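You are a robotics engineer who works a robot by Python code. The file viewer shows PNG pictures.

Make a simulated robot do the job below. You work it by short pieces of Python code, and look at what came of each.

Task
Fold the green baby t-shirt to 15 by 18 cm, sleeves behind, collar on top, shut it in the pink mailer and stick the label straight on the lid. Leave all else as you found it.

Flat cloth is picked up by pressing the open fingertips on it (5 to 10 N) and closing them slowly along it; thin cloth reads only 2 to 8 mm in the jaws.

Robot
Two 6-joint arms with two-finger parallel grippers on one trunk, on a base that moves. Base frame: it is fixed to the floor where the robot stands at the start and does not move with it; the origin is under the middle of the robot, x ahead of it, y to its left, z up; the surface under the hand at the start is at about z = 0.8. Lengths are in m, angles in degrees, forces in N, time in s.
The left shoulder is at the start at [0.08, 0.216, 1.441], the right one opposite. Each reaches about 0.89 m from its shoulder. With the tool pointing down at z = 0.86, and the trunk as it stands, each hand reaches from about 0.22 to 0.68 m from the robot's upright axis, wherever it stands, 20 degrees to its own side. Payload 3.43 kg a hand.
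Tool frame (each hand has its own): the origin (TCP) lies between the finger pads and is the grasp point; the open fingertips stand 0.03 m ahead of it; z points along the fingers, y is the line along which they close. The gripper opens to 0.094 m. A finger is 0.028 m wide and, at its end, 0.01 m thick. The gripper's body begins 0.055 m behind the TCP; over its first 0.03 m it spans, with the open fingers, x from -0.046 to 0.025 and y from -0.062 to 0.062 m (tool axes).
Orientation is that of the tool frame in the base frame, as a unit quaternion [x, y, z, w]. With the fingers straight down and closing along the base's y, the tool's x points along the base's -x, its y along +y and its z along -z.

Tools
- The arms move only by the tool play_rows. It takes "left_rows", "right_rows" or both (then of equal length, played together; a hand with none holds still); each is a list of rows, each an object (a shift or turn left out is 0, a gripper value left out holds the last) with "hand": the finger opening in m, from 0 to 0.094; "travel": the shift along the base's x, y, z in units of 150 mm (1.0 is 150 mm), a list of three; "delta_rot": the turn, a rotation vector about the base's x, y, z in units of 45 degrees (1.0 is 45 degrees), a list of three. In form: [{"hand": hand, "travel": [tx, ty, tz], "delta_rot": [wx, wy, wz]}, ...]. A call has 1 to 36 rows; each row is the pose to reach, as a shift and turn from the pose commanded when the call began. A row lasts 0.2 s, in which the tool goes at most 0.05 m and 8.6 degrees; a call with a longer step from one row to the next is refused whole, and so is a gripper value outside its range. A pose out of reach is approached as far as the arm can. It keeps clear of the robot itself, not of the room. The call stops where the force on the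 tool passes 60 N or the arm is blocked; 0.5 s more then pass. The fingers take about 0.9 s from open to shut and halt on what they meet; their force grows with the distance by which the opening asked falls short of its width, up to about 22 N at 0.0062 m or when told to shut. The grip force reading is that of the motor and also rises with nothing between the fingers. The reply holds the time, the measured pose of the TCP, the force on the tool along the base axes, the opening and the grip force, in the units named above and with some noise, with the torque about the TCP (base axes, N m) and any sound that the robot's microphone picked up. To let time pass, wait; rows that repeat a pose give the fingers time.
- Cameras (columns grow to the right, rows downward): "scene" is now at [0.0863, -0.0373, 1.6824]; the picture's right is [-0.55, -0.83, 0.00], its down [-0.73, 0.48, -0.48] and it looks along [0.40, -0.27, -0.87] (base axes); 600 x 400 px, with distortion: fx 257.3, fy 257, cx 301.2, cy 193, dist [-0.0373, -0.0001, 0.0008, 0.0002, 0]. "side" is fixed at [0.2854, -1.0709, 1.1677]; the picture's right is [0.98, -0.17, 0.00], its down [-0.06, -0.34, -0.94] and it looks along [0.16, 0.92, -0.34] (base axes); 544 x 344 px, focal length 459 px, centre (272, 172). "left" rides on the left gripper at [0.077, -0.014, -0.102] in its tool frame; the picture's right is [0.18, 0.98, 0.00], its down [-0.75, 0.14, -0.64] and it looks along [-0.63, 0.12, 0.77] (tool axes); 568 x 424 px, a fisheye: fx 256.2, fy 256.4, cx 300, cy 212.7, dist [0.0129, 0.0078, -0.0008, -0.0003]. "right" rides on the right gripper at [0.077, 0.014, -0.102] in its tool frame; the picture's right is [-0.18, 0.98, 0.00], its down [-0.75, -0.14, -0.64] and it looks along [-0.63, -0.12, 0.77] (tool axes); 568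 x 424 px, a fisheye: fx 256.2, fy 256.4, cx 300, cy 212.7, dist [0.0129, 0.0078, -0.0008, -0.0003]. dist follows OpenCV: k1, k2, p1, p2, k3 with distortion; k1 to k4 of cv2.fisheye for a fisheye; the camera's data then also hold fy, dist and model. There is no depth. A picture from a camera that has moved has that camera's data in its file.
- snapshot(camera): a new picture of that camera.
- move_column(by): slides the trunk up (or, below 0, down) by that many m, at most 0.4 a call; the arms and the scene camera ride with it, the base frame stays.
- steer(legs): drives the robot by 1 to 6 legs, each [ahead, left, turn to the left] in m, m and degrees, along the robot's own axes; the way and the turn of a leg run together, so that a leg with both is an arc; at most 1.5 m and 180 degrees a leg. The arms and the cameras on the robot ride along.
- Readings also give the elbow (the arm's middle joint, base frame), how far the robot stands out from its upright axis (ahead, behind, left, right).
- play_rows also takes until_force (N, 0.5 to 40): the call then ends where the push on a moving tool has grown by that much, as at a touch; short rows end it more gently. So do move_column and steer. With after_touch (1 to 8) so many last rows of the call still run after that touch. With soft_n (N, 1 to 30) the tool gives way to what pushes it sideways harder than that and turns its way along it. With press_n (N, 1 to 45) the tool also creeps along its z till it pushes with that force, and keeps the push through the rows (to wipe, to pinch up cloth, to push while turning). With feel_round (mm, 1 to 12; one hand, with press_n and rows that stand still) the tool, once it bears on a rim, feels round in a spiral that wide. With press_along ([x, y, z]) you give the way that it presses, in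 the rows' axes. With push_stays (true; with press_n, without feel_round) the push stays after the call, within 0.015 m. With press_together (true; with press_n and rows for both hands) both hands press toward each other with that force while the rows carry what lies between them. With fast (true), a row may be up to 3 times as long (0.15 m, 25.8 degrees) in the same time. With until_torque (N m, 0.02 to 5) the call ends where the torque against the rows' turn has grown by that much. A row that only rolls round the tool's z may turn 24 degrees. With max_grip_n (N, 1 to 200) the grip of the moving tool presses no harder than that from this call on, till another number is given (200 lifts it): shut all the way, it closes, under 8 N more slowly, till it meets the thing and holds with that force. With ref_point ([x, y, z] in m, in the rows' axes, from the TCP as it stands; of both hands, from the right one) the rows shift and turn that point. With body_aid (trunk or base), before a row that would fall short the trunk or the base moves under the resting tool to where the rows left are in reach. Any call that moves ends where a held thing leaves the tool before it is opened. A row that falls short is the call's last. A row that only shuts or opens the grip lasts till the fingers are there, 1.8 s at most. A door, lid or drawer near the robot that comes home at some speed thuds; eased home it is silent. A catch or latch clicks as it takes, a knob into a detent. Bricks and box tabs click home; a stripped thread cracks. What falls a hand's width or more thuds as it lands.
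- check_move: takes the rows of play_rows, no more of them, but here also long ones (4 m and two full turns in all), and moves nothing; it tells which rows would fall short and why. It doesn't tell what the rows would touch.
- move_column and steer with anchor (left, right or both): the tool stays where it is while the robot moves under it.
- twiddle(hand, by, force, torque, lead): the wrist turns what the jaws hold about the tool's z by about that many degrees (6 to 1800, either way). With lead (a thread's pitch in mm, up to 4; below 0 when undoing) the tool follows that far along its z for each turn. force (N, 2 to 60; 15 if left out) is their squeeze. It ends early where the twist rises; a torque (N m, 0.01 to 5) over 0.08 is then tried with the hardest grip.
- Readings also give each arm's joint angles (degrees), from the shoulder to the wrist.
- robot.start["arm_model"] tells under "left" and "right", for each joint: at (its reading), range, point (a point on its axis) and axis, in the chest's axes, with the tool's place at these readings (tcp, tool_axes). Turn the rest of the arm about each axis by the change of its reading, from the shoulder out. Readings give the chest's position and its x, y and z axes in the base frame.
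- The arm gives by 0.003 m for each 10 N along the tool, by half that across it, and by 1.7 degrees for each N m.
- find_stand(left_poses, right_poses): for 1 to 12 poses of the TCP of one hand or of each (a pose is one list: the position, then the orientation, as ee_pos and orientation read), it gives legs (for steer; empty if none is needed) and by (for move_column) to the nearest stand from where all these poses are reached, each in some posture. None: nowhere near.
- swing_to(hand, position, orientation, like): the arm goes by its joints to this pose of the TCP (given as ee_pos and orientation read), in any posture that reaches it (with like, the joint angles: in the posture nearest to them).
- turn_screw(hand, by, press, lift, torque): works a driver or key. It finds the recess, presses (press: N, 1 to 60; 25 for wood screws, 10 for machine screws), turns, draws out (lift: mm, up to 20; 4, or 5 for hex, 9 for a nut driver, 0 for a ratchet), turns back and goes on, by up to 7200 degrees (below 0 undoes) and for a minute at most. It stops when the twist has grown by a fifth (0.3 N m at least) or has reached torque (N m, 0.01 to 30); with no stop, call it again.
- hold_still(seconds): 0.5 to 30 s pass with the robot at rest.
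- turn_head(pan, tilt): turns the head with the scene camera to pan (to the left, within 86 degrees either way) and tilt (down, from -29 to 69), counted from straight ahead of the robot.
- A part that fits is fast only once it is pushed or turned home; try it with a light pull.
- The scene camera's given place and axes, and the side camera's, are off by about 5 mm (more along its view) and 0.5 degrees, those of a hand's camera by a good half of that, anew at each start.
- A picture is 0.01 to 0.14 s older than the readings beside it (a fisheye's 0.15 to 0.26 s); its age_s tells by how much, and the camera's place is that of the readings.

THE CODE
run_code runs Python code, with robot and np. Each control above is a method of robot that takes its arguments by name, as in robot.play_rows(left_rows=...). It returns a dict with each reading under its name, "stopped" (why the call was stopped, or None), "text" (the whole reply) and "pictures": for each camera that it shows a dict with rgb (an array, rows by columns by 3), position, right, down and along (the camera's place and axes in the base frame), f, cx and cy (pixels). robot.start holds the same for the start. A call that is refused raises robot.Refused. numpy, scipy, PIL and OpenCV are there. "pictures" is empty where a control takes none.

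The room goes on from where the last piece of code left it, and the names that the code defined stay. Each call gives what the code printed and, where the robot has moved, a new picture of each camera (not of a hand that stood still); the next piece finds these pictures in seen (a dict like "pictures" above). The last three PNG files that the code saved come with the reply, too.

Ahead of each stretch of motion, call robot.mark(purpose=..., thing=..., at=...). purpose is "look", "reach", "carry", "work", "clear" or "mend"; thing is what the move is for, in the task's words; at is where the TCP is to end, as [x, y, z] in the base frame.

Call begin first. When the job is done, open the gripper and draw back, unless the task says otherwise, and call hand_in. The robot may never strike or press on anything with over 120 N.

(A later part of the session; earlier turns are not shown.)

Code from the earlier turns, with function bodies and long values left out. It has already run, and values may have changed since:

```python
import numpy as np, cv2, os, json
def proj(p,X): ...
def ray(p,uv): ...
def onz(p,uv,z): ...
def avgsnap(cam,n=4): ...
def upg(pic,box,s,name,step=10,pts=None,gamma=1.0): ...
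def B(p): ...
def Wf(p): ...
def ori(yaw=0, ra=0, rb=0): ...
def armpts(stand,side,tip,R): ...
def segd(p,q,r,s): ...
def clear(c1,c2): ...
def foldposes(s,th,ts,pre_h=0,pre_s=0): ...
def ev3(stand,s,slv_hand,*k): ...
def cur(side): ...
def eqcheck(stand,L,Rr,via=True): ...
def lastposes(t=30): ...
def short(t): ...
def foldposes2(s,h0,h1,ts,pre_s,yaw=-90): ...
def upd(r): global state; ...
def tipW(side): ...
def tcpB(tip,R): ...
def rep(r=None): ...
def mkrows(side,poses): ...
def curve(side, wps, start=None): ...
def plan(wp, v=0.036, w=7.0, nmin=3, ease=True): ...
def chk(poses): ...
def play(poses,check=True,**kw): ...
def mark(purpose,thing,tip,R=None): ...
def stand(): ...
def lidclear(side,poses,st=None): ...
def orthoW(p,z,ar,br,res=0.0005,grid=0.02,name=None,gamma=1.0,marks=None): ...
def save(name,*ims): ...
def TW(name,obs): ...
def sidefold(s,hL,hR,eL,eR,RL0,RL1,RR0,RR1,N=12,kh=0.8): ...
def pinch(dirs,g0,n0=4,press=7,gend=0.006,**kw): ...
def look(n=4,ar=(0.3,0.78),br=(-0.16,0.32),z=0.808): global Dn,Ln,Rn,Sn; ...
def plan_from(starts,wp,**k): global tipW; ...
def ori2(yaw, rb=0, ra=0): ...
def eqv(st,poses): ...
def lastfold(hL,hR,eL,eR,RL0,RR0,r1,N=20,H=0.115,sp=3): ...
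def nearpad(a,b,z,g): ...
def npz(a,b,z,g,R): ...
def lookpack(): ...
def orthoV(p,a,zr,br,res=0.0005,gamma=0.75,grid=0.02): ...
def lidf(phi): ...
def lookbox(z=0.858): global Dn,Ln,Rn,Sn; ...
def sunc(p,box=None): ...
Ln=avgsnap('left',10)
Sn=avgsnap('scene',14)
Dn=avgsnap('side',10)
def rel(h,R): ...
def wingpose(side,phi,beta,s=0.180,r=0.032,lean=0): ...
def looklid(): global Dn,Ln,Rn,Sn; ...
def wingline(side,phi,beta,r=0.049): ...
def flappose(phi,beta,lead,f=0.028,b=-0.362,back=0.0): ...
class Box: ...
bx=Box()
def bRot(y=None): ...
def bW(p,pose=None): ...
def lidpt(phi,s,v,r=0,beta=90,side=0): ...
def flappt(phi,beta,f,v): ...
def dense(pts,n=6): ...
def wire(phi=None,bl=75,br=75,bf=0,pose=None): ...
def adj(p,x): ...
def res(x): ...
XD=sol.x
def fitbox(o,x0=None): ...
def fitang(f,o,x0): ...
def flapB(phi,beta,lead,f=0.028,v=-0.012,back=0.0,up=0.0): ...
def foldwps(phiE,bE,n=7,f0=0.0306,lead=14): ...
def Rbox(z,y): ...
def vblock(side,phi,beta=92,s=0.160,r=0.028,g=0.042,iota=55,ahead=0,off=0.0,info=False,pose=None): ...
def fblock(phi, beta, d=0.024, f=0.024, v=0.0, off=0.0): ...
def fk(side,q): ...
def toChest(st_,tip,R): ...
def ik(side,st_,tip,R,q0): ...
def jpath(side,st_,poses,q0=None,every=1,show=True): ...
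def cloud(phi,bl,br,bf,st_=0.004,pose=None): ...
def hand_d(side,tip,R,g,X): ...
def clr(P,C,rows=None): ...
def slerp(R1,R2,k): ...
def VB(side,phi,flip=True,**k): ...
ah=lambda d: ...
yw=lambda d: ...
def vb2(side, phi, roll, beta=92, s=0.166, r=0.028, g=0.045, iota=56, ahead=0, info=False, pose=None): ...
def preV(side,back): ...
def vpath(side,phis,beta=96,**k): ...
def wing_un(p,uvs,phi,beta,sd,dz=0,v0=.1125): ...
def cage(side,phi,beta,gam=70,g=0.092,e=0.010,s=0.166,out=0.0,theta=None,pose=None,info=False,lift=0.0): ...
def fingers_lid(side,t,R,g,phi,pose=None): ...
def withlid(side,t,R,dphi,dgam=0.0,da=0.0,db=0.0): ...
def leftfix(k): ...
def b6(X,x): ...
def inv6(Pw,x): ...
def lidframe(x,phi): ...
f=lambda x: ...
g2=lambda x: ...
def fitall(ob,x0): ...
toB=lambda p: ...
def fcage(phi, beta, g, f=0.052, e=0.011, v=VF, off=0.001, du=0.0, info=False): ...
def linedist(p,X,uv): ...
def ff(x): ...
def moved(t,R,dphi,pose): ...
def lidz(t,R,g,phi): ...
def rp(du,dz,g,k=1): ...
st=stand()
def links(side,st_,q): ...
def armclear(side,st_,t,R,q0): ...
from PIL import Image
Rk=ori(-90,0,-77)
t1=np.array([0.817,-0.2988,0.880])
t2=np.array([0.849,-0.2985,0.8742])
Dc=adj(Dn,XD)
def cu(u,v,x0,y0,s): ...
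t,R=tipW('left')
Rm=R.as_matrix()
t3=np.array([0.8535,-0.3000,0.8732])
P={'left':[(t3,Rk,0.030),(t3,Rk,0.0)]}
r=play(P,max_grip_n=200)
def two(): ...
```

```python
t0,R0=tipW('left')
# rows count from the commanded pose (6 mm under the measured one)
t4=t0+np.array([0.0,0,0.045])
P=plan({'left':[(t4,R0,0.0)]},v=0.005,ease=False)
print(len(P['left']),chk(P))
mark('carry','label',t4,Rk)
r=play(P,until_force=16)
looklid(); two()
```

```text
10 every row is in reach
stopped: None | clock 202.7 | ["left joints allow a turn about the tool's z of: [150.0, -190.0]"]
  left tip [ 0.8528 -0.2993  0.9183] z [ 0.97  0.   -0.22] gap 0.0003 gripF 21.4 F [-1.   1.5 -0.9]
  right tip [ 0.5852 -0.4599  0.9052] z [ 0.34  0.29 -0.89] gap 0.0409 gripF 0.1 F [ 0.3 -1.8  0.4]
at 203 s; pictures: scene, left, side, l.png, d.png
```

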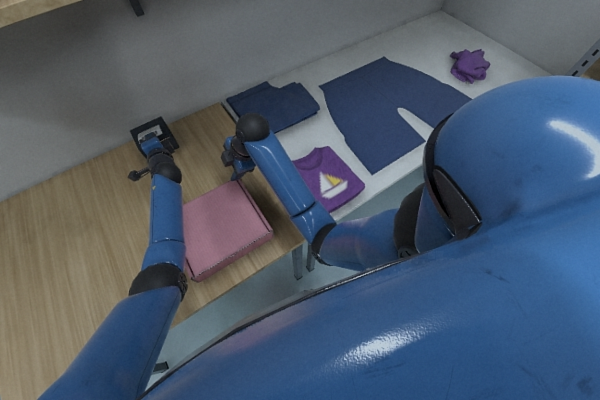

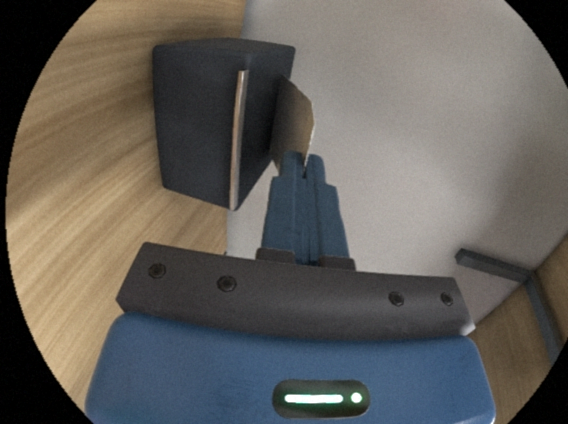

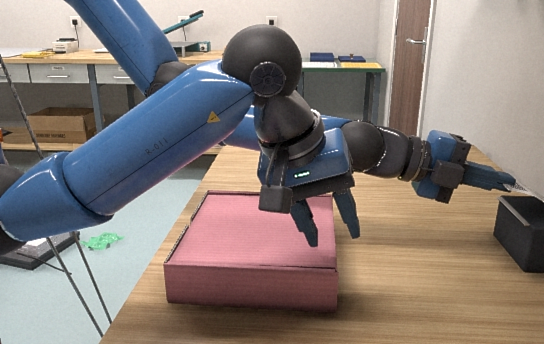

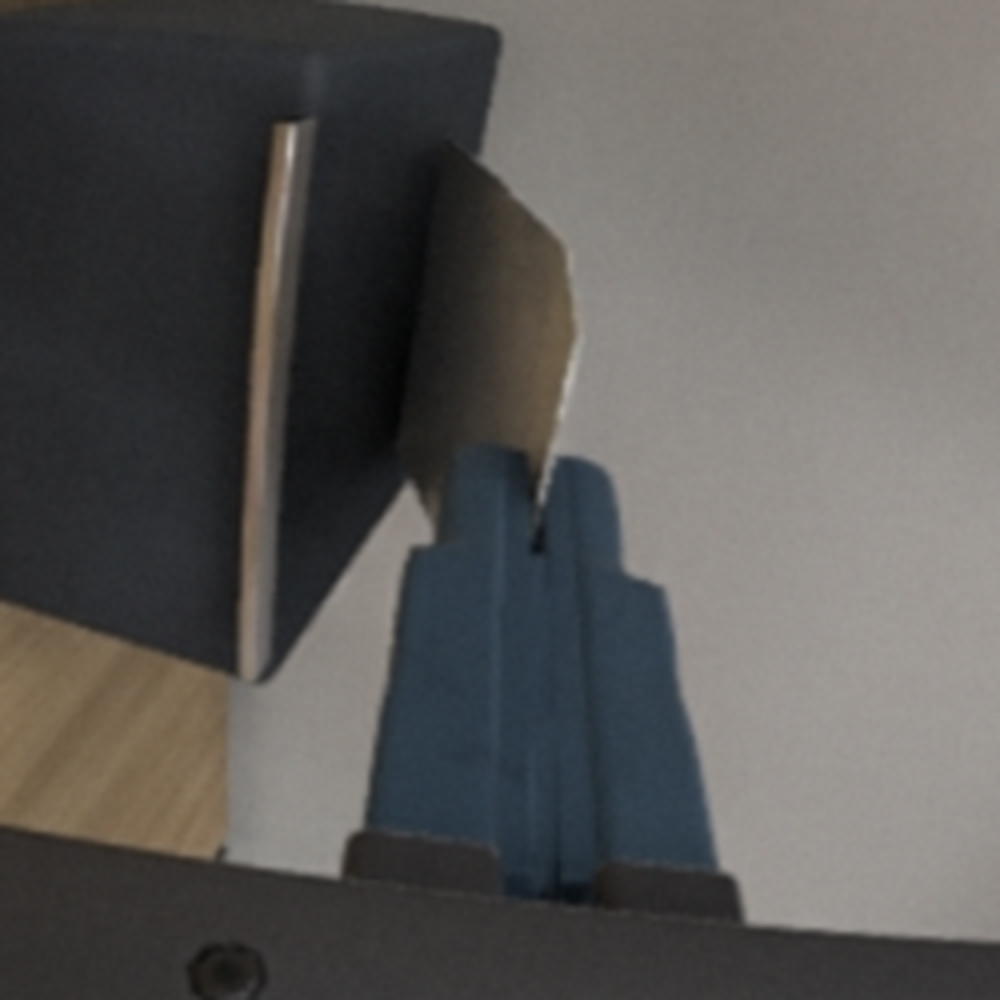

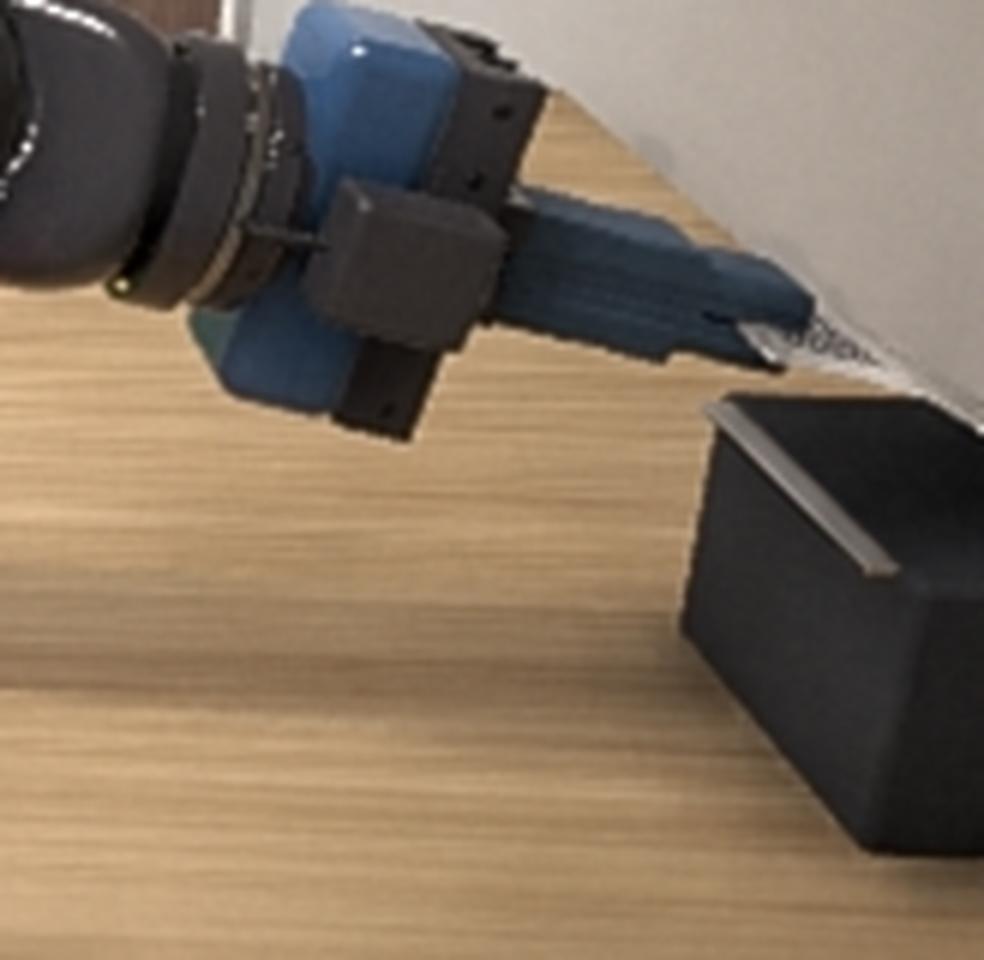

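```python
def onb(p,uv,b):
    o=Wf(np.array(p['position'])); X=Wf(np.array(p['position'])+ray(p,uv)); d=X-o
    return o+d*(b-o[1])/d[1]
import inspect
try:
    print(ray(Ln,(300,200)))
except Exception as e: print(e)
t,R=tipW('left')
for nm,uv in (('front',(537,520)),('h1',(578,330)),('h2',(566,245)),('end',(447,141))):
    try:
        X=onb(Ln,cu(*uv,170,40,4),-0.262); print(nm,X.round(4),R.inv().apply(X-t).round(4))
    except Exception as e: print(nm,e)
print('right end',onb(Ln,cu(398,445,170,40,4),-0.340))
st=stand()
for da in (0,-0.04,-0.06,-0.08,-0.10):
  for tilt in (13,20,28):
    Rt=ori(-90,0,-(90-tilt))
    s2=(st[0]+da,st[1],st[2],st[3])
    out=[]
    for a in (0.445,0.42,0.41):
        out.append(short(eqv(s2,{'left':[(np.array([a,-0.35,0.88]),Rt,0.0)]})) if False else eqv(s2,{'left':[(np.array([a,-0.35,0.88]),Rt,0.0)]}))
    print(da,tilt,[str(o)[:110] for o in out])
```

```text
[[ 0.6279 -0.7756 -0.065 ]]
front index 1 is out of bounds for axis 0 with size 1
h1 index 1 is out of bounds for axis 0 with size 1
h2 index 1 is out of bounds for axis 0 with size 1
end index 1 is out of bounds for axis 0 with size 1
Traceback (most recent call last):
  File "code139", line 13, in <module>
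    print('right end',onb(Ln,cu(398,445,170,40,4),-0.340))
                      ~~~^^^^^^^^^^^^^^^^^^^^^^^^^^^^^^^^
  File "code139", line 3, in onb
    return o+d*(b-o[1])/d[1]
                        ~^^^
IndexError: index 1 is out of bounds for axis 0 with size 1
at 203 s; pictures: none, as the robot has not moved
```

```python
def onb(p,uv,b):
    o=Wf(np.array(p['position'])); X=Wf(np.array(p['position'])+np.ravel(ray(p,uv))); d=X-o
    return o+d*(b-o[1])/d[1]
t,R=tipW('left')
for nm,uv in (('front',(537,520)),('h1',(578,330)),('h2',(566,245)),('end',(447,141))):
    X=onb(Ln,cu(*uv,170,40,4),-0.262); print(nm,X.round(4),R.inv().apply(X-t).round(4))
print('right end',onb(Ln,cu(398,445,170,40,4),-0.340))
st=stand()
for da in (0,-0.05,-0.08,-0.10):
  for tilt in (13,20,28):
    Rt=ori(-90,0,-(90-tilt))
    s2=(st[0]+da,st[1],st[2],st[3])
    out=[]
    for a in (0.445,0.42,0.41):
        out.append(eqv(s2,{'left':[(np.array([a,-0.35,0.88]),Rt,0.0)]}))
    print(da,tilt,[str(o)[:130] for o in out])
```

```text
front [ 0.7911 -0.262   0.9267] [ 0.0374 -0.0053 -0.062 ]
h1 [ 0.8389 -0.262   0.9216] [ 0.0373  0.0003 -0.0143]
h2 [ 0.878  -0.262   0.9127] [0.0372 0.0005 0.0258]
end [ 0.9463 -0.262   0.8728] [ 0.0373 -0.0232  0.1014]
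right end [ 0.9469 -0.34    0.8728]
0 13 ["{'left': [(array([ 0.445, -0.35 ,  0.88 ]), Rotation.from_matrix(array([[ 0.    ,  0.225 ,  0.9744],\n                            [", "{'left': [(array([ 0.42, -0.35,  0.88]), Rotation.from_matrix(array([[ 0.    ,  0.225 ,  0.9744],\n                            [ 1.", "{'left': [(array([ 0.41, -0.35,  0.88]), Rotation.from_matrix(array([[ 0.    ,  0.225 ,  0.9744],\n                            [ 1."]
0 20 ["{'left': [(array([ 0.445, -0.35 ,  0.88 ]), Rotation.from_matrix(array([[-0.    ,  0.342 ,  0.9397],\n                            [", "{'left': [(array([ 0.42, -0.35,  0.88]), Rotation.from_matrix(array([[-0.    ,  0.342 ,  0.9397],\n                            [ 1.", "{'left': [(array([ 0.41, -0.35,  0.88]), Rotation.from_matrix(array([[-0.    ,  0.342 ,  0.9397],\n                            [ 1."]
0 28 ["{'left': [(array([ 0.445, -0.35 ,  0.88 ]), Rotation.from_matrix(array([[-0.    ,  0.4695,  0.8829],\n                            [", "{'left': [(array([ 0.42, -0.35,  0.88]), Rotation.from_matrix(array([[-0.    ,  0.4695,  0.8829],\n                            [ 1.", "{'left': [(array([ 0.41, -0.35,  0.88]), Rotation.from_matrix(array([[-0.    ,  0.4695,  0.8829],\n                            [ 1."]
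-0.05 13 ["{'left': [(array([ 0.495, -0.35 ,  0.88 ]), Rotation.from_matrix(array([[ 0.    ,  0.225 ,  0.9744],\n                            [", "{'left': [(array([ 0.47, -0.35,  0.88]), Rotation.from_matrix(array([[ 0.    ,  0.225 ,  0.9744],\n                            [ 1.", "{'left': [(array([ 0.46, -0.35,  0.88]), Rotation.from_matrix(array([[ 0.    ,  0.225 ,  0.9744],\n                            [ 1."]
-0.05 20 ["{'left': [(array([ 0.495, -0.35 ,  0.88 ]), Rotation.from_matrix(array([[-0.    ,  0.342 ,  0.9397],\n                            [", "{'left': [(array([ 0.47, -0.35,  0.88]), Rotation.from_matrix(array([[-0.    ,  0.342 ,  0.9397],\n                            [ 1.", "{'left': [(array([ 0.46, -0.35,  0.88]), Rotation.from_matrix(array([[-0.    ,  0.342 ,  0.9397],\n                            [ 1."]
-0.05 28 ["{'left': [(array([ 0.495, -0.35 ,  0.88 ]), Rotation.from_matrix(array([[-0.    ,  0.4695,  0.8829],\n                            [", "{'left': [(array([ 0.47, -0.35,  0.88]), Rotation.from_matrix(array([[-0.    ,  0.4695,  0.8829],\n                            [ 1.", "{'left': [(array([ 0.46, -0.35,  0.88]), Rotation.from_matrix(array([[-0.    ,  0.4695,  0.8829],\n                            [ 1."]
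-0.08 13 ["{'left': [(array([ 0.525, -0.35 ,  0.88 ]), Rotation.from_matrix(array([[ 0.    ,  0.225 ,  0.9744],\n                            [", "{'left': [(array([ 0.5 , -0.35,  0.88]), Rotation.from_matrix(array([[ 0.    ,  0.225 ,  0.9744],\n                            [ 1.", "{'left': [(array([ 0.49, -0.35,  0.88]), Rotation.from_matrix(array([[ 0.    ,  0.225 ,  0.9744],\n                            [ 1."]
-0.08 20 ["{'left': [(array([ 0.525, -0.35 ,  0.88 ]), Rotation.from_matrix(array([[-0.    ,  0.342 ,  0.9397],\n                            [", "{'left': [(array([ 0.5 , -0.35,  0.88]), Rotation.from_matrix(array([[-0.    ,  0.342 ,  0.9397],\n                            [ 1.", "{'left': [(array([ 0.49, -0.35,  0.88]), Rotation.from_matrix(array([[-0.    ,  0.342 ,  0.9397],\n                            [ 1."]
-0.08 28 ["{'left': [(array([ 0.525, -0.35 ,  0.88 ]), Rotation.from_matrix(array([[-0.    ,  0.4695,  0.8829],\n                            [", "{'left': [(array([ 0.5 , -0.35,  0.88]), Rotation.from_matrix(array([[-0.    ,  0.4695,  0.8829],\n                            [ 1.", "{'left': [(array([ 0.49, -0.35,  0.88]), Rotation.from_matrix(array([[-0.    ,  0.4695,  0.8829],\n                            [ 1."]
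-0.1 13 ["{'left': [(array([ 0.545, -0.35 ,  0.88 ]), Rotation.from_matrix(array([[ 0.    ,  0.225 ,  0.9744],\n                            [", "{'left': [(array([ 0.52, -0.35,  0.88]), Rotation.from_matrix(array([[ 0.    ,  0.225 ,  0.9744],\n                            [ 1.", "{'left': [(array([ 0.51, -0.35,  0.88]), Rotation.from_matrix(array([[ 0.    ,  0.225 ,  0.9744],\n                            [ 1."]
-0.1 20 ["{'left': [(array([ 0.545, -0.35 ,  0.88 ]), Rotation.from_matrix(array([[-0.    ,  0.342 ,  0.9397],\n                            [", "{'left': [(array([ 0.52, -0.35,  0.88]), Rotation.from_matrix(array([[-0.    ,  0.342 ,  0.9397],\n                            [ 1.", "{'left': [(array([ 0.51, -0.35,  0.88]), Rotation.from_matrix(array([[-0.    ,  0.342 ,  0.9397],\n                            [ 1."]
-0.1 28 ["{'left': [(array([ 0.545, -0.35 ,  0.88 ]), Rotation.from_matrix(array([[-0.    ,  0.4695,  0.8829],\n                            [", "{'left': [(array([ 0.52, -0.35,  0.88]), Rotation.from_matrix(array([[-0.    ,  0.4695,  0.8829],\n                            [ 1.", "{'left': [(array([ 0.51, -0.35,  0.88]), Rotation.from_matrix(array([[-0.    ,  0.4695,  0.8829],\n                            [ 1."]
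at 203 s; pictures: none, as the robot has not moved
```

```python
st=stand()
for da in (0,-0.04,-0.07,-0.10):
  for tilt in (13,20,28):
    Rt=ori(-90,0,-(90-tilt))
    s2=(st[0]+da,st[1],st[2],st[3])
    poses={'left':[(np.array([0.60,-0.33,0.95]),Rk,0.0),(np.array([0.46,-0.35,0.93]),Rt,0.0),(np.array([0.445,-0.35,0.878]),Rt,0.0),(np.array([0.42,-0.35,0.884]),Rt,0.0),(np.array([0.41,-0.35,0.89]),Rt,0.0),(np.array([0.41,-0.30,0.93]),Rt,0.0)]}
    print(da,tilt,short(chk(eqv(s2,poses)))[:260])
```

```text
0 13 l[4,5,6|robot's body|0.02]
0 20 l[4,5,6|robot's body|0.012]
0 28 l[5|robot's body|0.009]
-0.04 13 ok
-0.04 20 ok
-0.04 28 ok
-0.07 13 ok
-0.07 20 ok
-0.07 28 ok
-0.1 13 ok
-0.1 20 ok
-0.1 28 ok
at 203 s; pictures: scene, side
```

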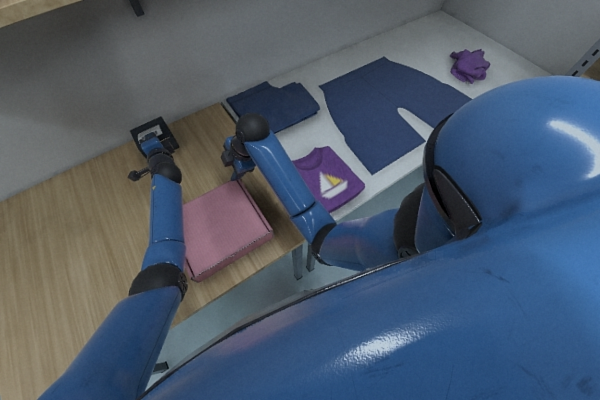

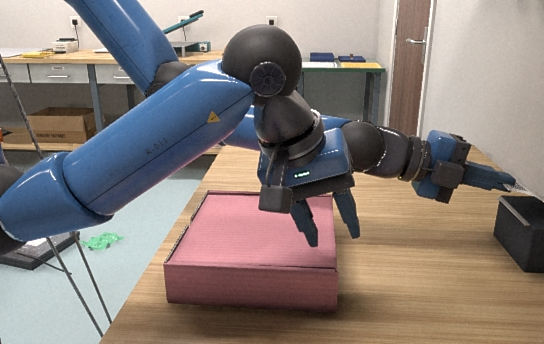

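```python
w1=np.array([0.842,-0.2995,0.955]); w2=np.array([0.76,-0.302,0.968]); w3=np.array([0.53,-0.335,0.962])
P=plan({'left':[(w1,Rk,0.0),(w2,Rk,0.0),(w3,Rk,0.0)]},v=0.03)
print(len(P['left']),short(chk(P)))
mark('carry','label',w3,Rk)
r=play(P)
if r['stopped'] is None:
    mark('carry','label',w3+np.array([-0.06,0,0]),Rk)
    r=upd(robot.steer(legs=[[-0.06,0,0]])); rep(r)
looklid()
def three(s=2):
    for nm,p in (('l.png',Ln),('s.png',Sn),('d.png',Dn)):
        im=Image.fromarray(np.clip(p['rgb'],0,255).astype(np.uint8))
        im=im.resize((im.width*s,im.height*s),Image.LANCZOS); im.save(nm)
three(); print(stand())
```

```text
13 ok
stopped: None | clock 205.8 | ["left joints allow a turn about the tool's z of: [130.0, -200.0]"]
  left tip [ 0.5301 -0.3342  0.9621] z [ 0.97  0.   -0.22] gap 0.0003 gripF 21.6 F [-1.7  2.2  1.1]
  right tip [ 0.5852 -0.4599  0.9052] z [ 0.34  0.29 -0.89] gap 0.0409 gripF 0.0 F [ 0.2 -2.1  0.7]
stopped: None | clock 207.3 | []
  left tip [ 0.468  -0.3335  0.9622] z [ 0.97  0.   -0.22] gap 0.0003 gripF 21.1 F [-1.9  2.7  0.6]
  right tip [ 0.5234 -0.4593  0.9057] z [ 0.34  0.29 -0.89] gap 0.0409 gripF 0.0 F [ 1.3 -0.9 -0.4]
(np.float64(-0.04253280142894988), np.float64(-0.3505679118268035), -0.3000000000000007, 1.3101)
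at 207 s; pictures: scene, right, left, side, l.png, s.png, d.png
```

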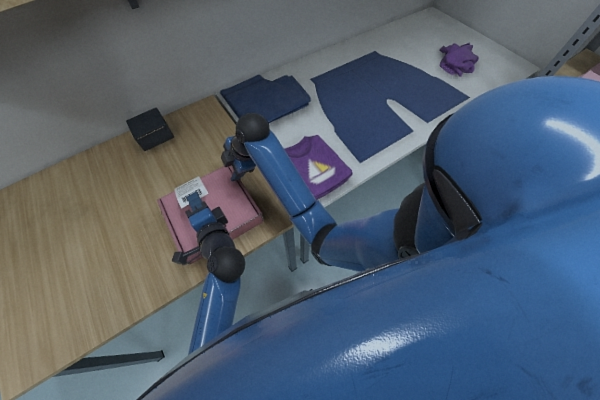

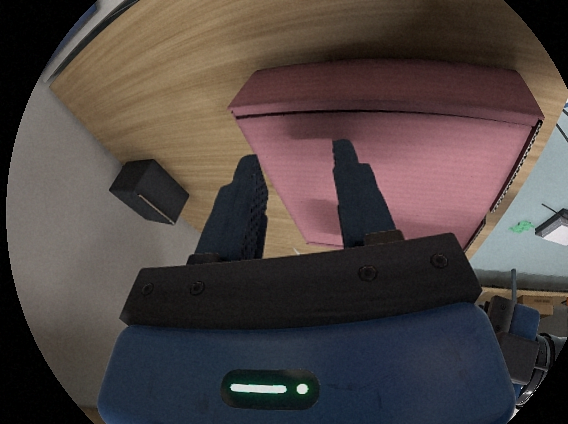

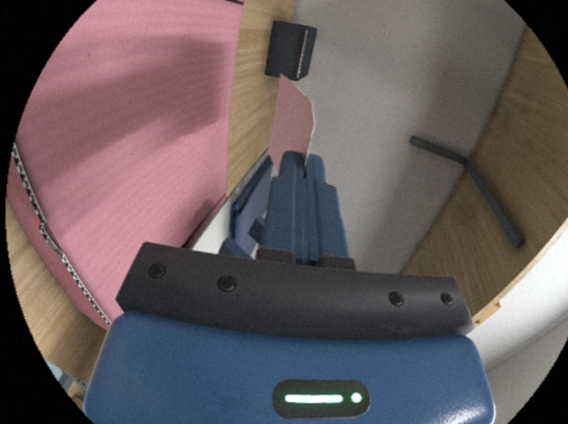

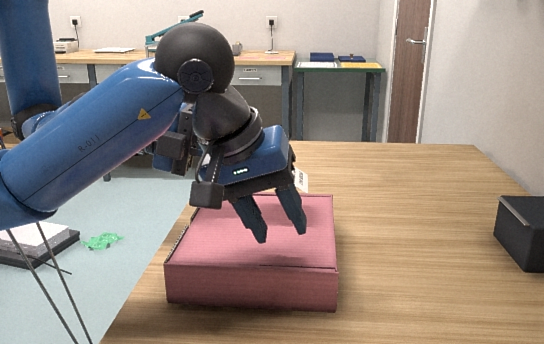

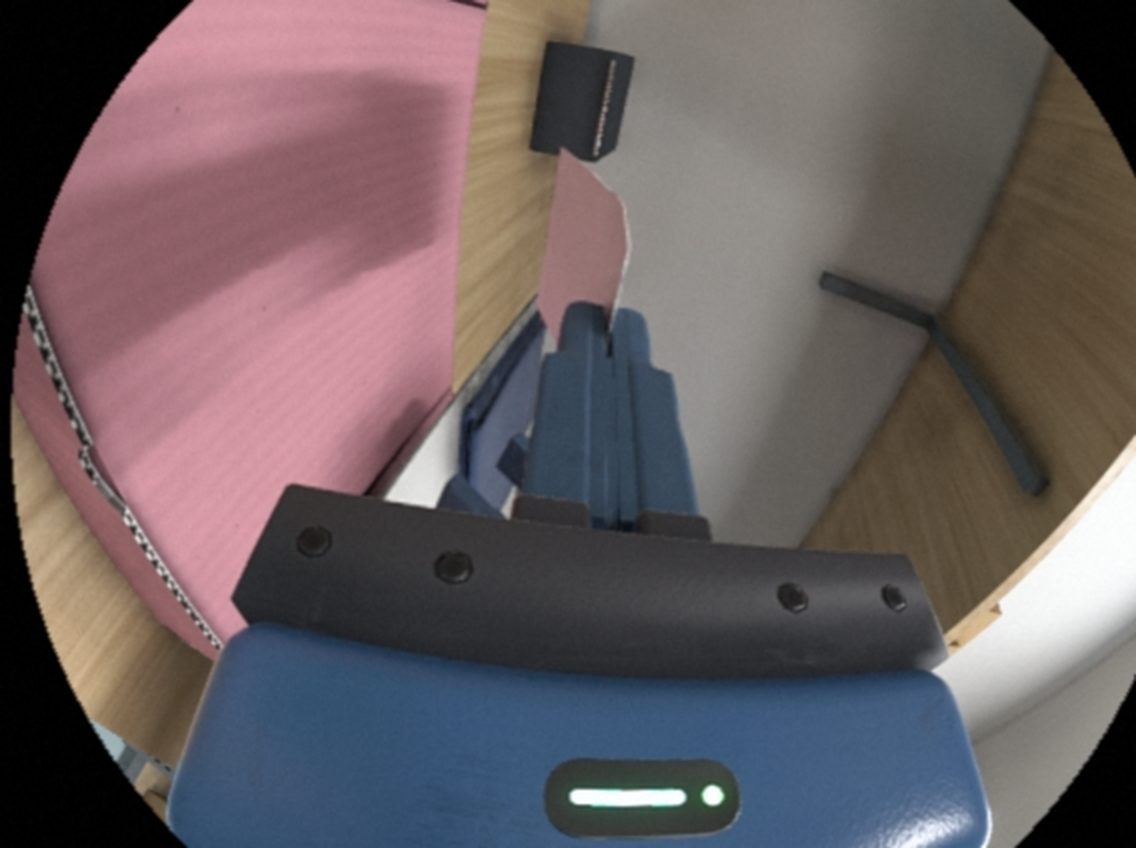

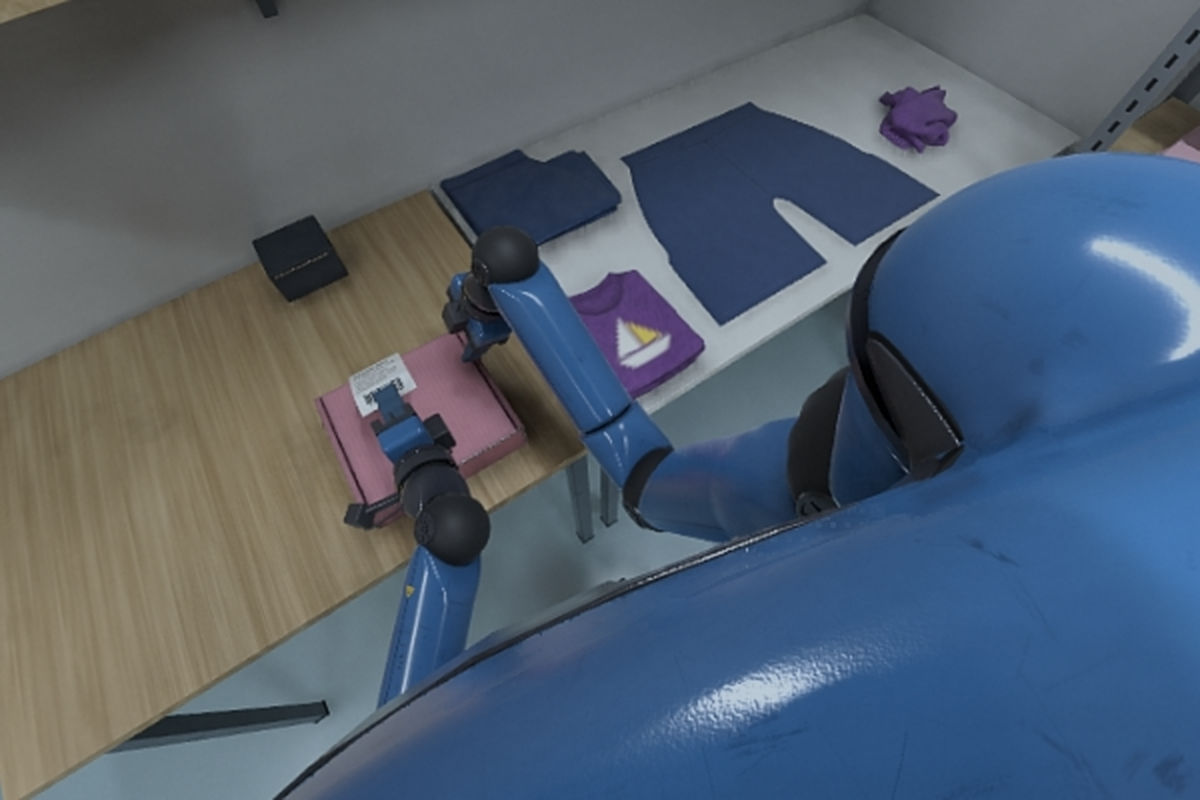

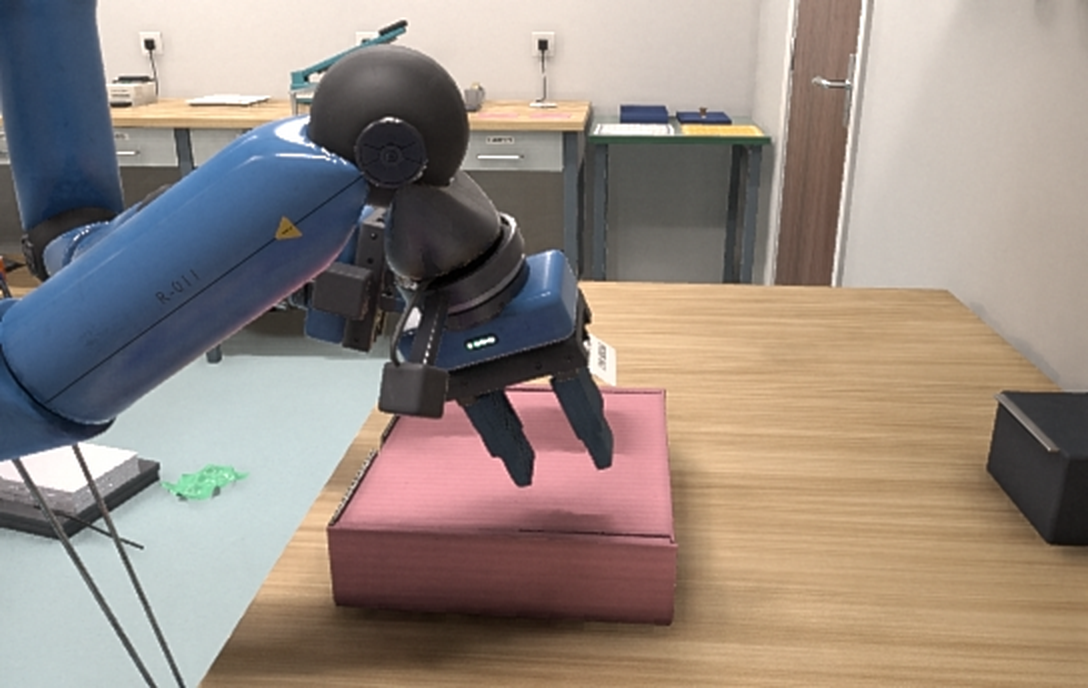

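```python
Sa=avgsnap('scene',10); La=avgsnap('left',8)
def crop(p,box,s,name,gamma=1.0):
    a=np.clip(p['rgb'],0,255)/255.; a=(a**gamma*255).astype(np.uint8)
    im=Image.fromarray(a).crop(box); im=im.resize((im.width*s,im.height*s),Image.BICUBIC); im.save(name)
crop(Sa,(150,155,280,275),8,'s.png',0.8)
crop(La,(240,55,360,195),8,'l.png')
orthoW(La,0.860,(0.35,0.63),(-0.50,-0.20),res=0.0003,grid=0.02,name='o.png')
print(tipW('left'), bx.a,bx.b,bx.yaw)
```

```text
(array([ 0.468 , -0.3335,  0.9622]), Rotation.from_matrix(array([[-0.0012,  0.2235,  0.9747],
                            [ 1.    , -0.0001,  0.0012],
                            [ 0.0004,  0.9747, -0.2235]]))) 0.5915 -0.351 -0.6
at 207 s; pictures: s.png, l.png, o.png
```

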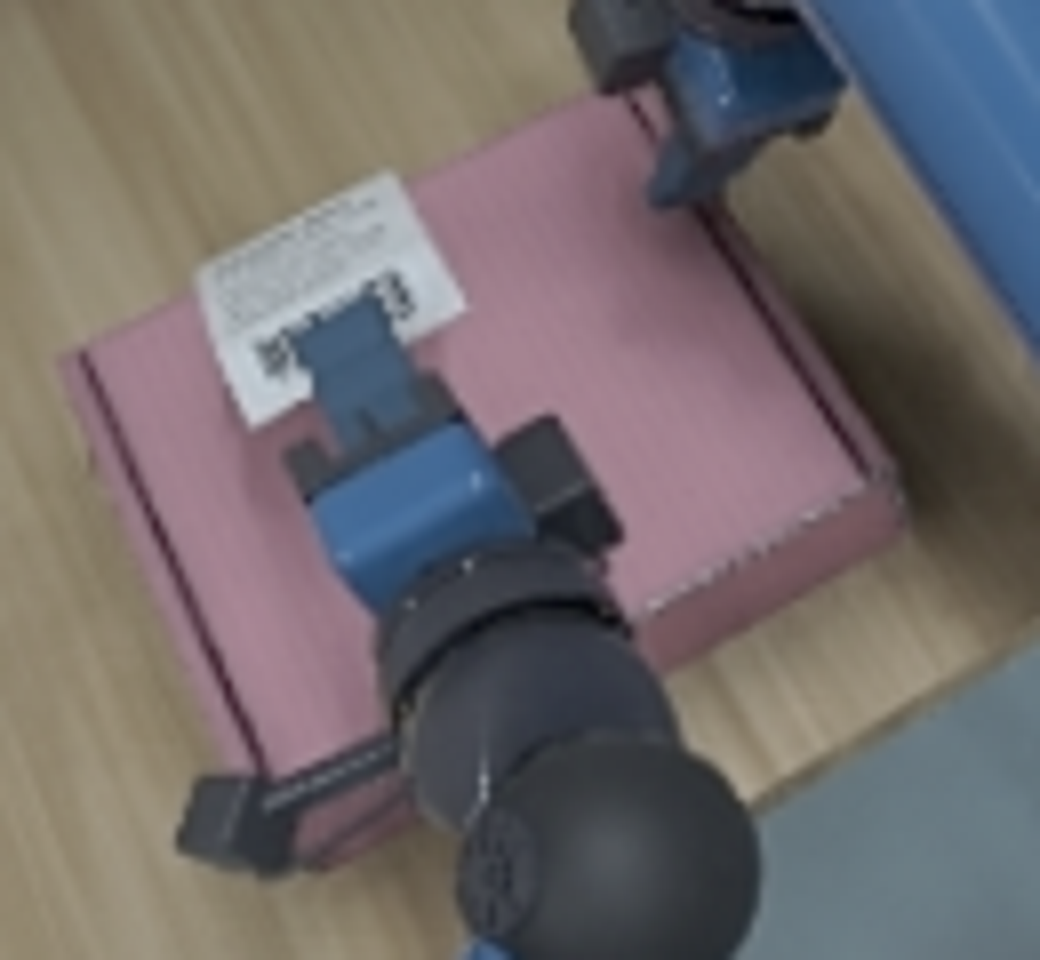

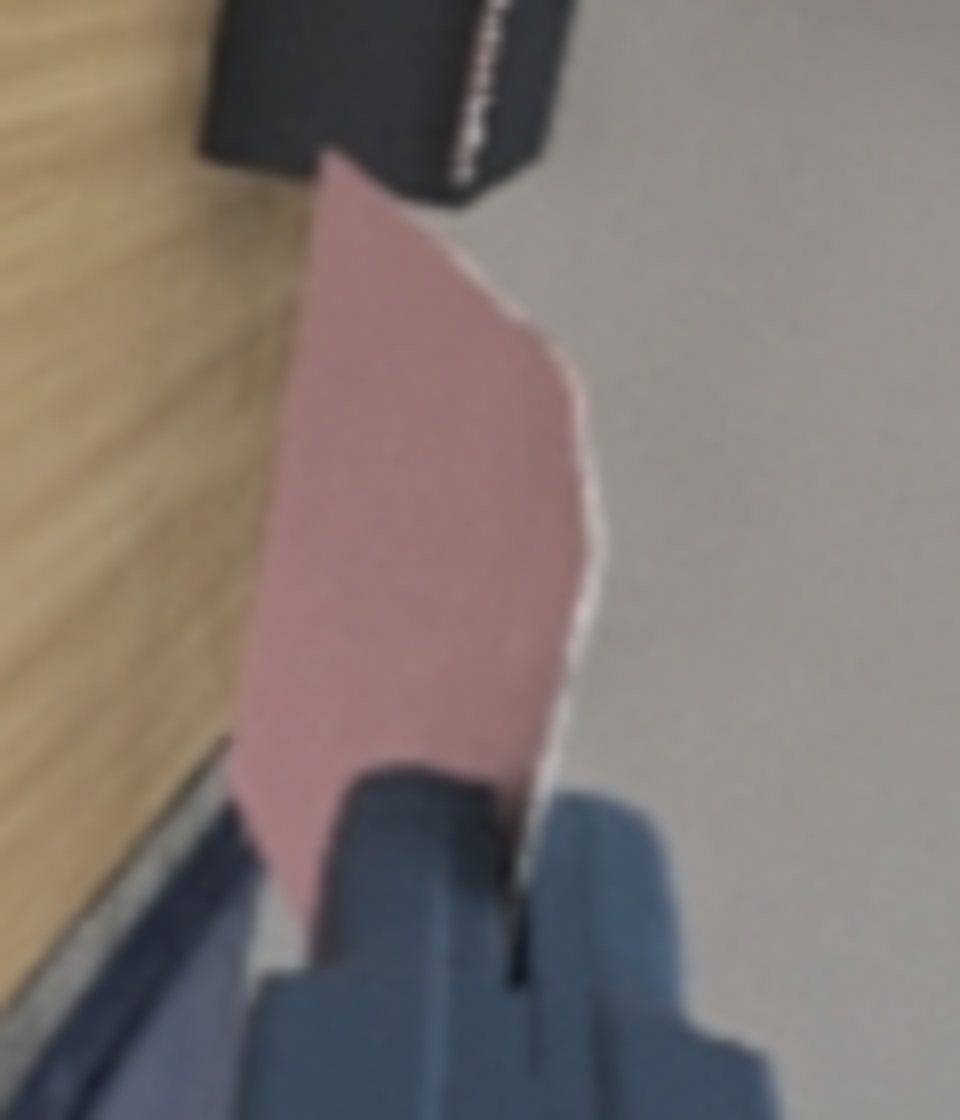

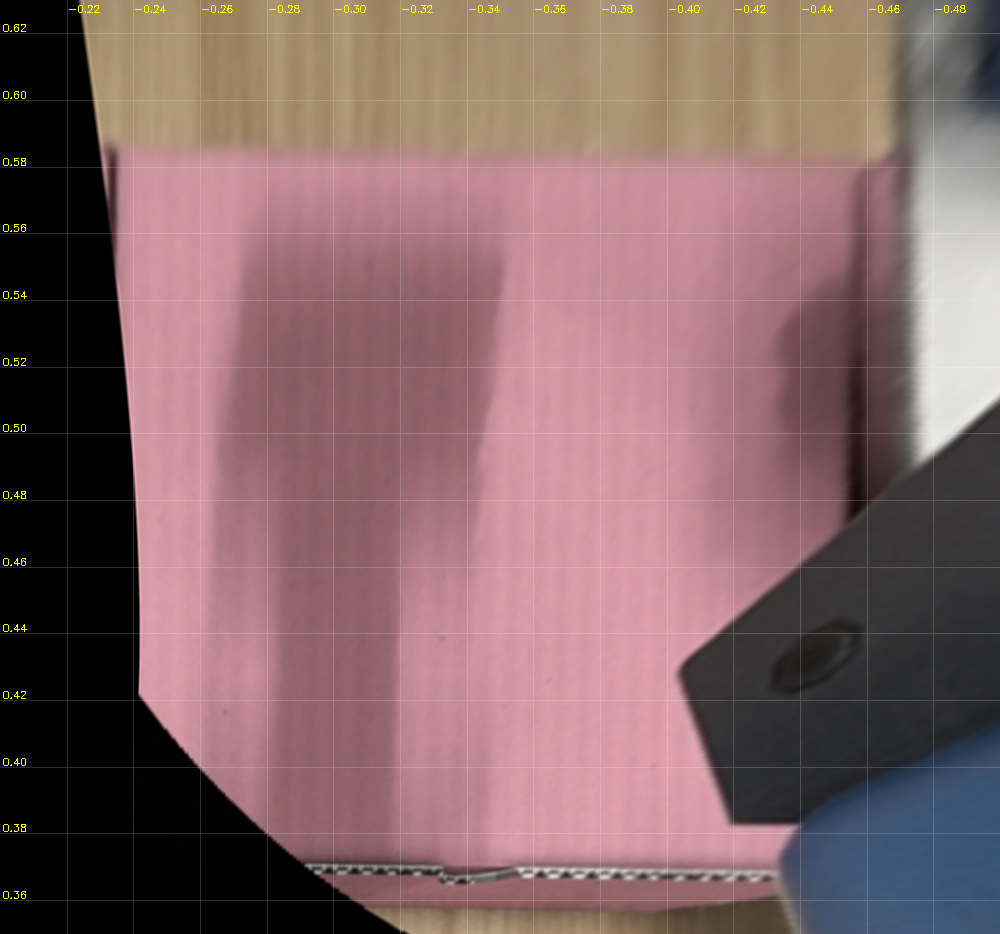

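```python
t,R=tipW('left')
fl=onb(La,cu(328,148,240,55,8),t[1]+0.038); fr=onb(La,cu(232,775,240,55,8),t[1]-0.040)
print('far L',fl.round(4),'far R',fr.round(4),'yaw',np.degrees(np.arctan2(fr[0]-fl[0],fl[1]-fr[1])))
c=lambda u,v:cu(u,v,150,155,8)
def S_(u,v,z): return np.ravel(Wf(onz(Sa,c(u,v),z)))
zf=(fl[2]+fr[2])/2; zn=t[2]+0.004
A={'nl':S_(250,428,zn),'nr':S_(468,308,zn),'fl':S_(196,272,zf),'fr':S_(392,170,zf),
   'Lbl':S_(85,352,0.860),'Lbr':S_(625,92,0.860),'Lfl':S_(268,785,0.859),'Lfr':S_(868,480,0.859)}
for k,v in A.items(): print(k,v.round(4))
ang=lambda l,r_:np.degrees(np.arctan2(r_[0]-l[0],l[1]-r_[1]))
print('label near edge',ang(A['nl'],A['nr']),'far edge',ang(A['fl'],A['fr']),'lid back',ang(A['Lbl'],A['Lbr']),'lid front',ang(A['Lfl'],A['Lfr']))
ax=lambda n,f:np.degrees(np.arctan2(f[1]-n[1],f[0]-n[0]))
print('label sides',ax(A['nl'],A['fl']),ax(A['nr'],A['fr']),'lid sides',ax(A['Lfl'],A['Lbl']),ax(A['Lfr'],A['Lbr']))
print('lid centre',np.mean([A[k] for k in ('Lbl','Lbr','Lfl','Lfr')],0).round(4),'label near mid',((A['nl']+A['nr'])/2).round(4))
st=stand()
for ra,rb in ((0,0),(5,-10),(10,-10),(10,-15),(15,-10),(15,-15),(20,-15),(0,-20),(5,-20),(10,-20)):
  for yaw in (90,):
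    Rr=ori(yaw,ra,rb)
    print(yaw,ra,rb,Rr.as_matrix()[:,2].round(2),[short(chk({'right':[(np.array([a,-0.347,0.86]),Rr,0.0)]})) for a in (0.525,0.44)])
```

```text
far L [ 0.5661 -0.2955  0.9147] far R [ 0.5591 -0.3735  0.9167] yaw -5.133709915785946
nl [ 0.4466 -0.2899  0.9662]
nr [ 0.4479 -0.3661  0.9662]
fl [ 0.5523 -0.2882  0.9157]
fr [ 0.5531 -0.3648  0.9157]
Lbl [ 0.5871 -0.2307  0.86  ]
Lbr [ 0.5794 -0.4578  0.86  ]
Lfl [ 0.3871 -0.2268  0.859 ]
Lfr [ 0.3719 -0.4554  0.859 ]
label near edge 0.9648829662426366 far edge 0.6005898730742472 lid back -1.9330868241625703 lid front -3.7965017539803703
label sides 0.9660191756131362 0.6991982909831272 lid sides -1.1421259610810892 -0.6696830388536774
lid centre [ 0.4814 -0.3427  0.8595] label near mid [ 0.4473 -0.328   0.9662]
90 0 0 [ 0.  0. -1.] ['ok', 'r[1|he shoulder)|0.017]']
90 5 -10 [ 0.17  0.09 -0.98] ['ok', 'r[1|he other arm|0.025]']
90 10 -10 [ 0.17  0.17 -0.97] ['ok', 'r[1|he other arm|0.015]']
90 10 -15 [ 0.26  0.17 -0.95] ['ok', 'r[1|he other arm|0.02]']
90 15 -10 [ 0.17  0.25 -0.95] ['ok', 'r[1|he other arm|0.003]']
90 15 -15 [ 0.26  0.25 -0.93] ['ok', 'r[1|he other arm|0.006]']
90 20 -15 [ 0.26  0.33 -0.91] ['ok', 'ok']
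90 0 -20 [ 0.34 -0.   -0.94] ['r[1|he other arm|0.013]', 'r[1|he other arm|0.044]']
90 5 -20 [ 0.34  0.08 -0.94] ['ok', 'r[1|he other arm|0.034]']
90 10 -20 [ 0.34  0.16 -0.93] ['ok', 'r[1|he other arm|0.023]']
at 207 s; pictures: scene, side
```

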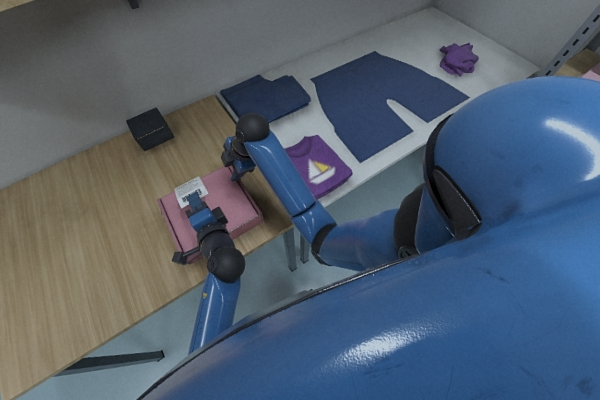

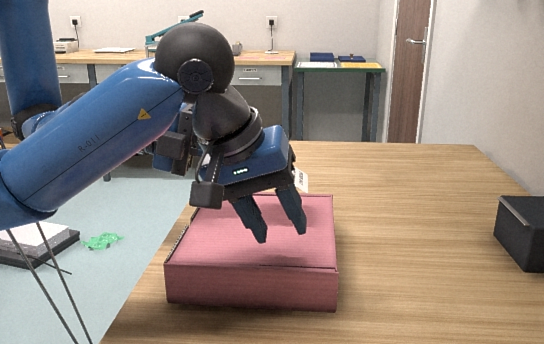

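```python
Rp=ori(-90-1.8,0,-77); print(Rp.as_matrix().round(3))
Rp=yw(-1.8)*Rk; print(Rp.as_matrix().round(3))
for ra,rb in ((0,0),(4,0),(6,0),(8,0),(-4,0),(-8,0),(0,4),(0,8),(0,-8)):
    Rr=ori(0,ra,rb)
    Lp=[(np.array([0.440,-0.346,0.882]),Rp,0.0),(np.array([0.42,-0.17,0.95]),Rp,0.0),(np.array([0.42,-0.17,0.95]),Rp,0.0)]
    Rq=[(np.array([a,-0.347,0.86]),Rr,0.034) for a in (0.522,0.483,0.448)]
    print(ra,rb,Rr.as_matrix()[:,0].round(2),Rr.as_matrix()[:,2].round(2),short(chk({'left':Lp,'right':Rq})))
```

```text
[[ 0.007  0.225  0.974]
 [ 1.    -0.031  0.   ]
 [ 0.031  0.974 -0.225]]
[[ 0.031  0.225  0.974]
 [ 1.    -0.007 -0.031]
 [-0.     0.974 -0.225]]
0 0 [-1.  0.  0.] [ 0.  0. -1.] r[3|he shoulder)|0.012]
4 0 [-1.  0.  0.] [ 0.    0.07 -1.  ] ok
6 0 [-1.  0.  0.] [ 0.    0.1  -0.99] ok
8 0 [-1.  0.  0.] [ 0.    0.14 -0.99] ok
-4 0 [-1.  0. -0.] [ 0.   -0.07 -1.  ] r[3|he shoulder)|0.024]
-8 0 [-1.  0. -0.] [ 0.   -0.14 -0.99] r[3|he shoulder)|0.036]
0 4 [-1.    0.    0.07] [-0.07  0.   -1.  ] r[3|he shoulder)|0.036]
0 8 [-0.99  0.    0.14] [-0.14  0.   -0.99] r[2,3|he shoulder)|0.018]
0 -8 [-0.99  0.   -0.14] [ 0.14  0.   -0.99] ok
at 207 s; pictures: scene, side
```

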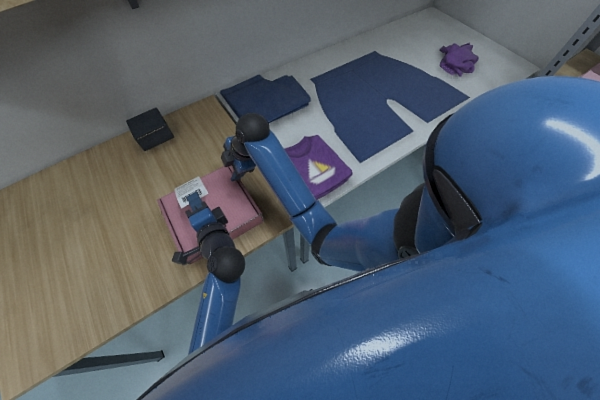

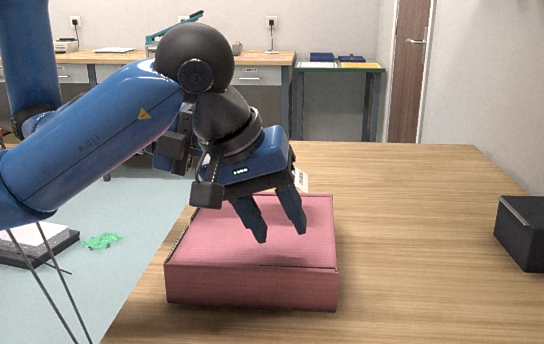

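```python
Rp=yw(-1.8)*Rk; Rr=ori(-1,0,-6); print(Rr.as_matrix().round(2))
Lp=[(np.array([0.440,-0.346,0.882]),Rp,0.0),(np.array([0.42,-0.17,0.95]),Rp,0.0),(np.array([0.42,-0.17,0.95]),Rp,0.0)]
Rq=[(np.array([a,-0.347,0.855]),Rr,0.034) for a in (0.528,0.49,0.45)]
print(short(chk({'left':Lp,'right':Rq})))
lA=np.array([0.4485,-0.3455,0.916]); rA=np.array([0.535,-0.455,0.915])
P=plan({'left':[(lA,Rp,0.0)],'right':[(rA,Rr,0.032)]},v=0.03,w=8.0)
print(len(P['left']),short(chk(P)))
jpath('right',stand(),P['right'],every=3)
if short(chk(P))=='ok':
    mark('carry','label',lA,Rp)
    r=play(P)
    looklid(); Sa=avgsnap('scene',8); Ra=avgsnap('right',6)
    crop(Sa,(150,155,280,275),8,'s.png',0.8)
    crop(Ln,(180,20,380,220),5,'l.png')
    crop(Dn,(150,150,350,320),5,'d.png')
```

```text
[[-0.99  0.02  0.1 ]
 [ 0.02  1.    0.  ]
 [-0.1   0.   -0.99]]
ok
13 r[12,13|he shoulder)|0.002]
r 0 [  -6.   14.  110.   14. -102.  -72.] 
r 3 [ -10.   17.  109.    7. -104.  -49.] 
r 6 [ -12.   20.  105.    1. -109.  -26.] 
r 9 [ -13.   24.  100.   -1. -114.   -4.] 
r 12 [ -14.   28.   95.   -2. -117.   13.]
at 207 s; pictures: scene, side
```

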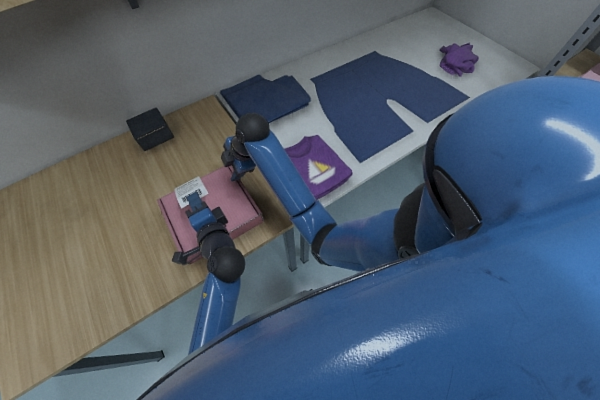

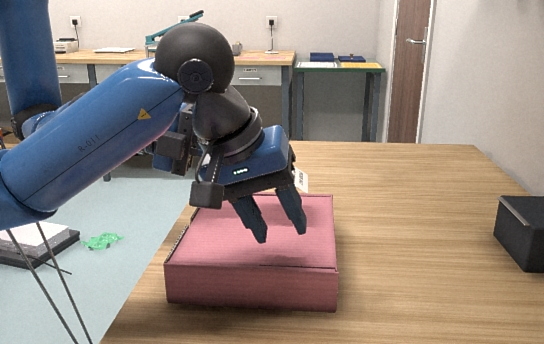

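```python
for rb in (-9,-12,-15):
    Rr=ori(-1,0,rb)
    LL=(np.array([0.440,-0.346,0.882]),Rp,0.0); LO=(np.array([0.42,-0.17,0.95]),Rp,0.0)
    Lp=[(lA,Rp,0.0),LL,LL,LO,LO,LO,LO]
    Rq=[(np.array(x),Rr,0.032) for x in ((0.535,-0.455,0.91),(0.535,-0.347,0.895),(0.535,-0.347,0.857),(0.495,-0.347,0.885),(0.46,-0.347,0.89),(0.46,-0.347,0.857),(0.47,-0.347,0.90))]
    print(rb,short(chk({'left':Lp,'right':Rq})))
```

```text
-9 ok
-12 ok
-15 ok
at 207 s; pictures: scene, side
```

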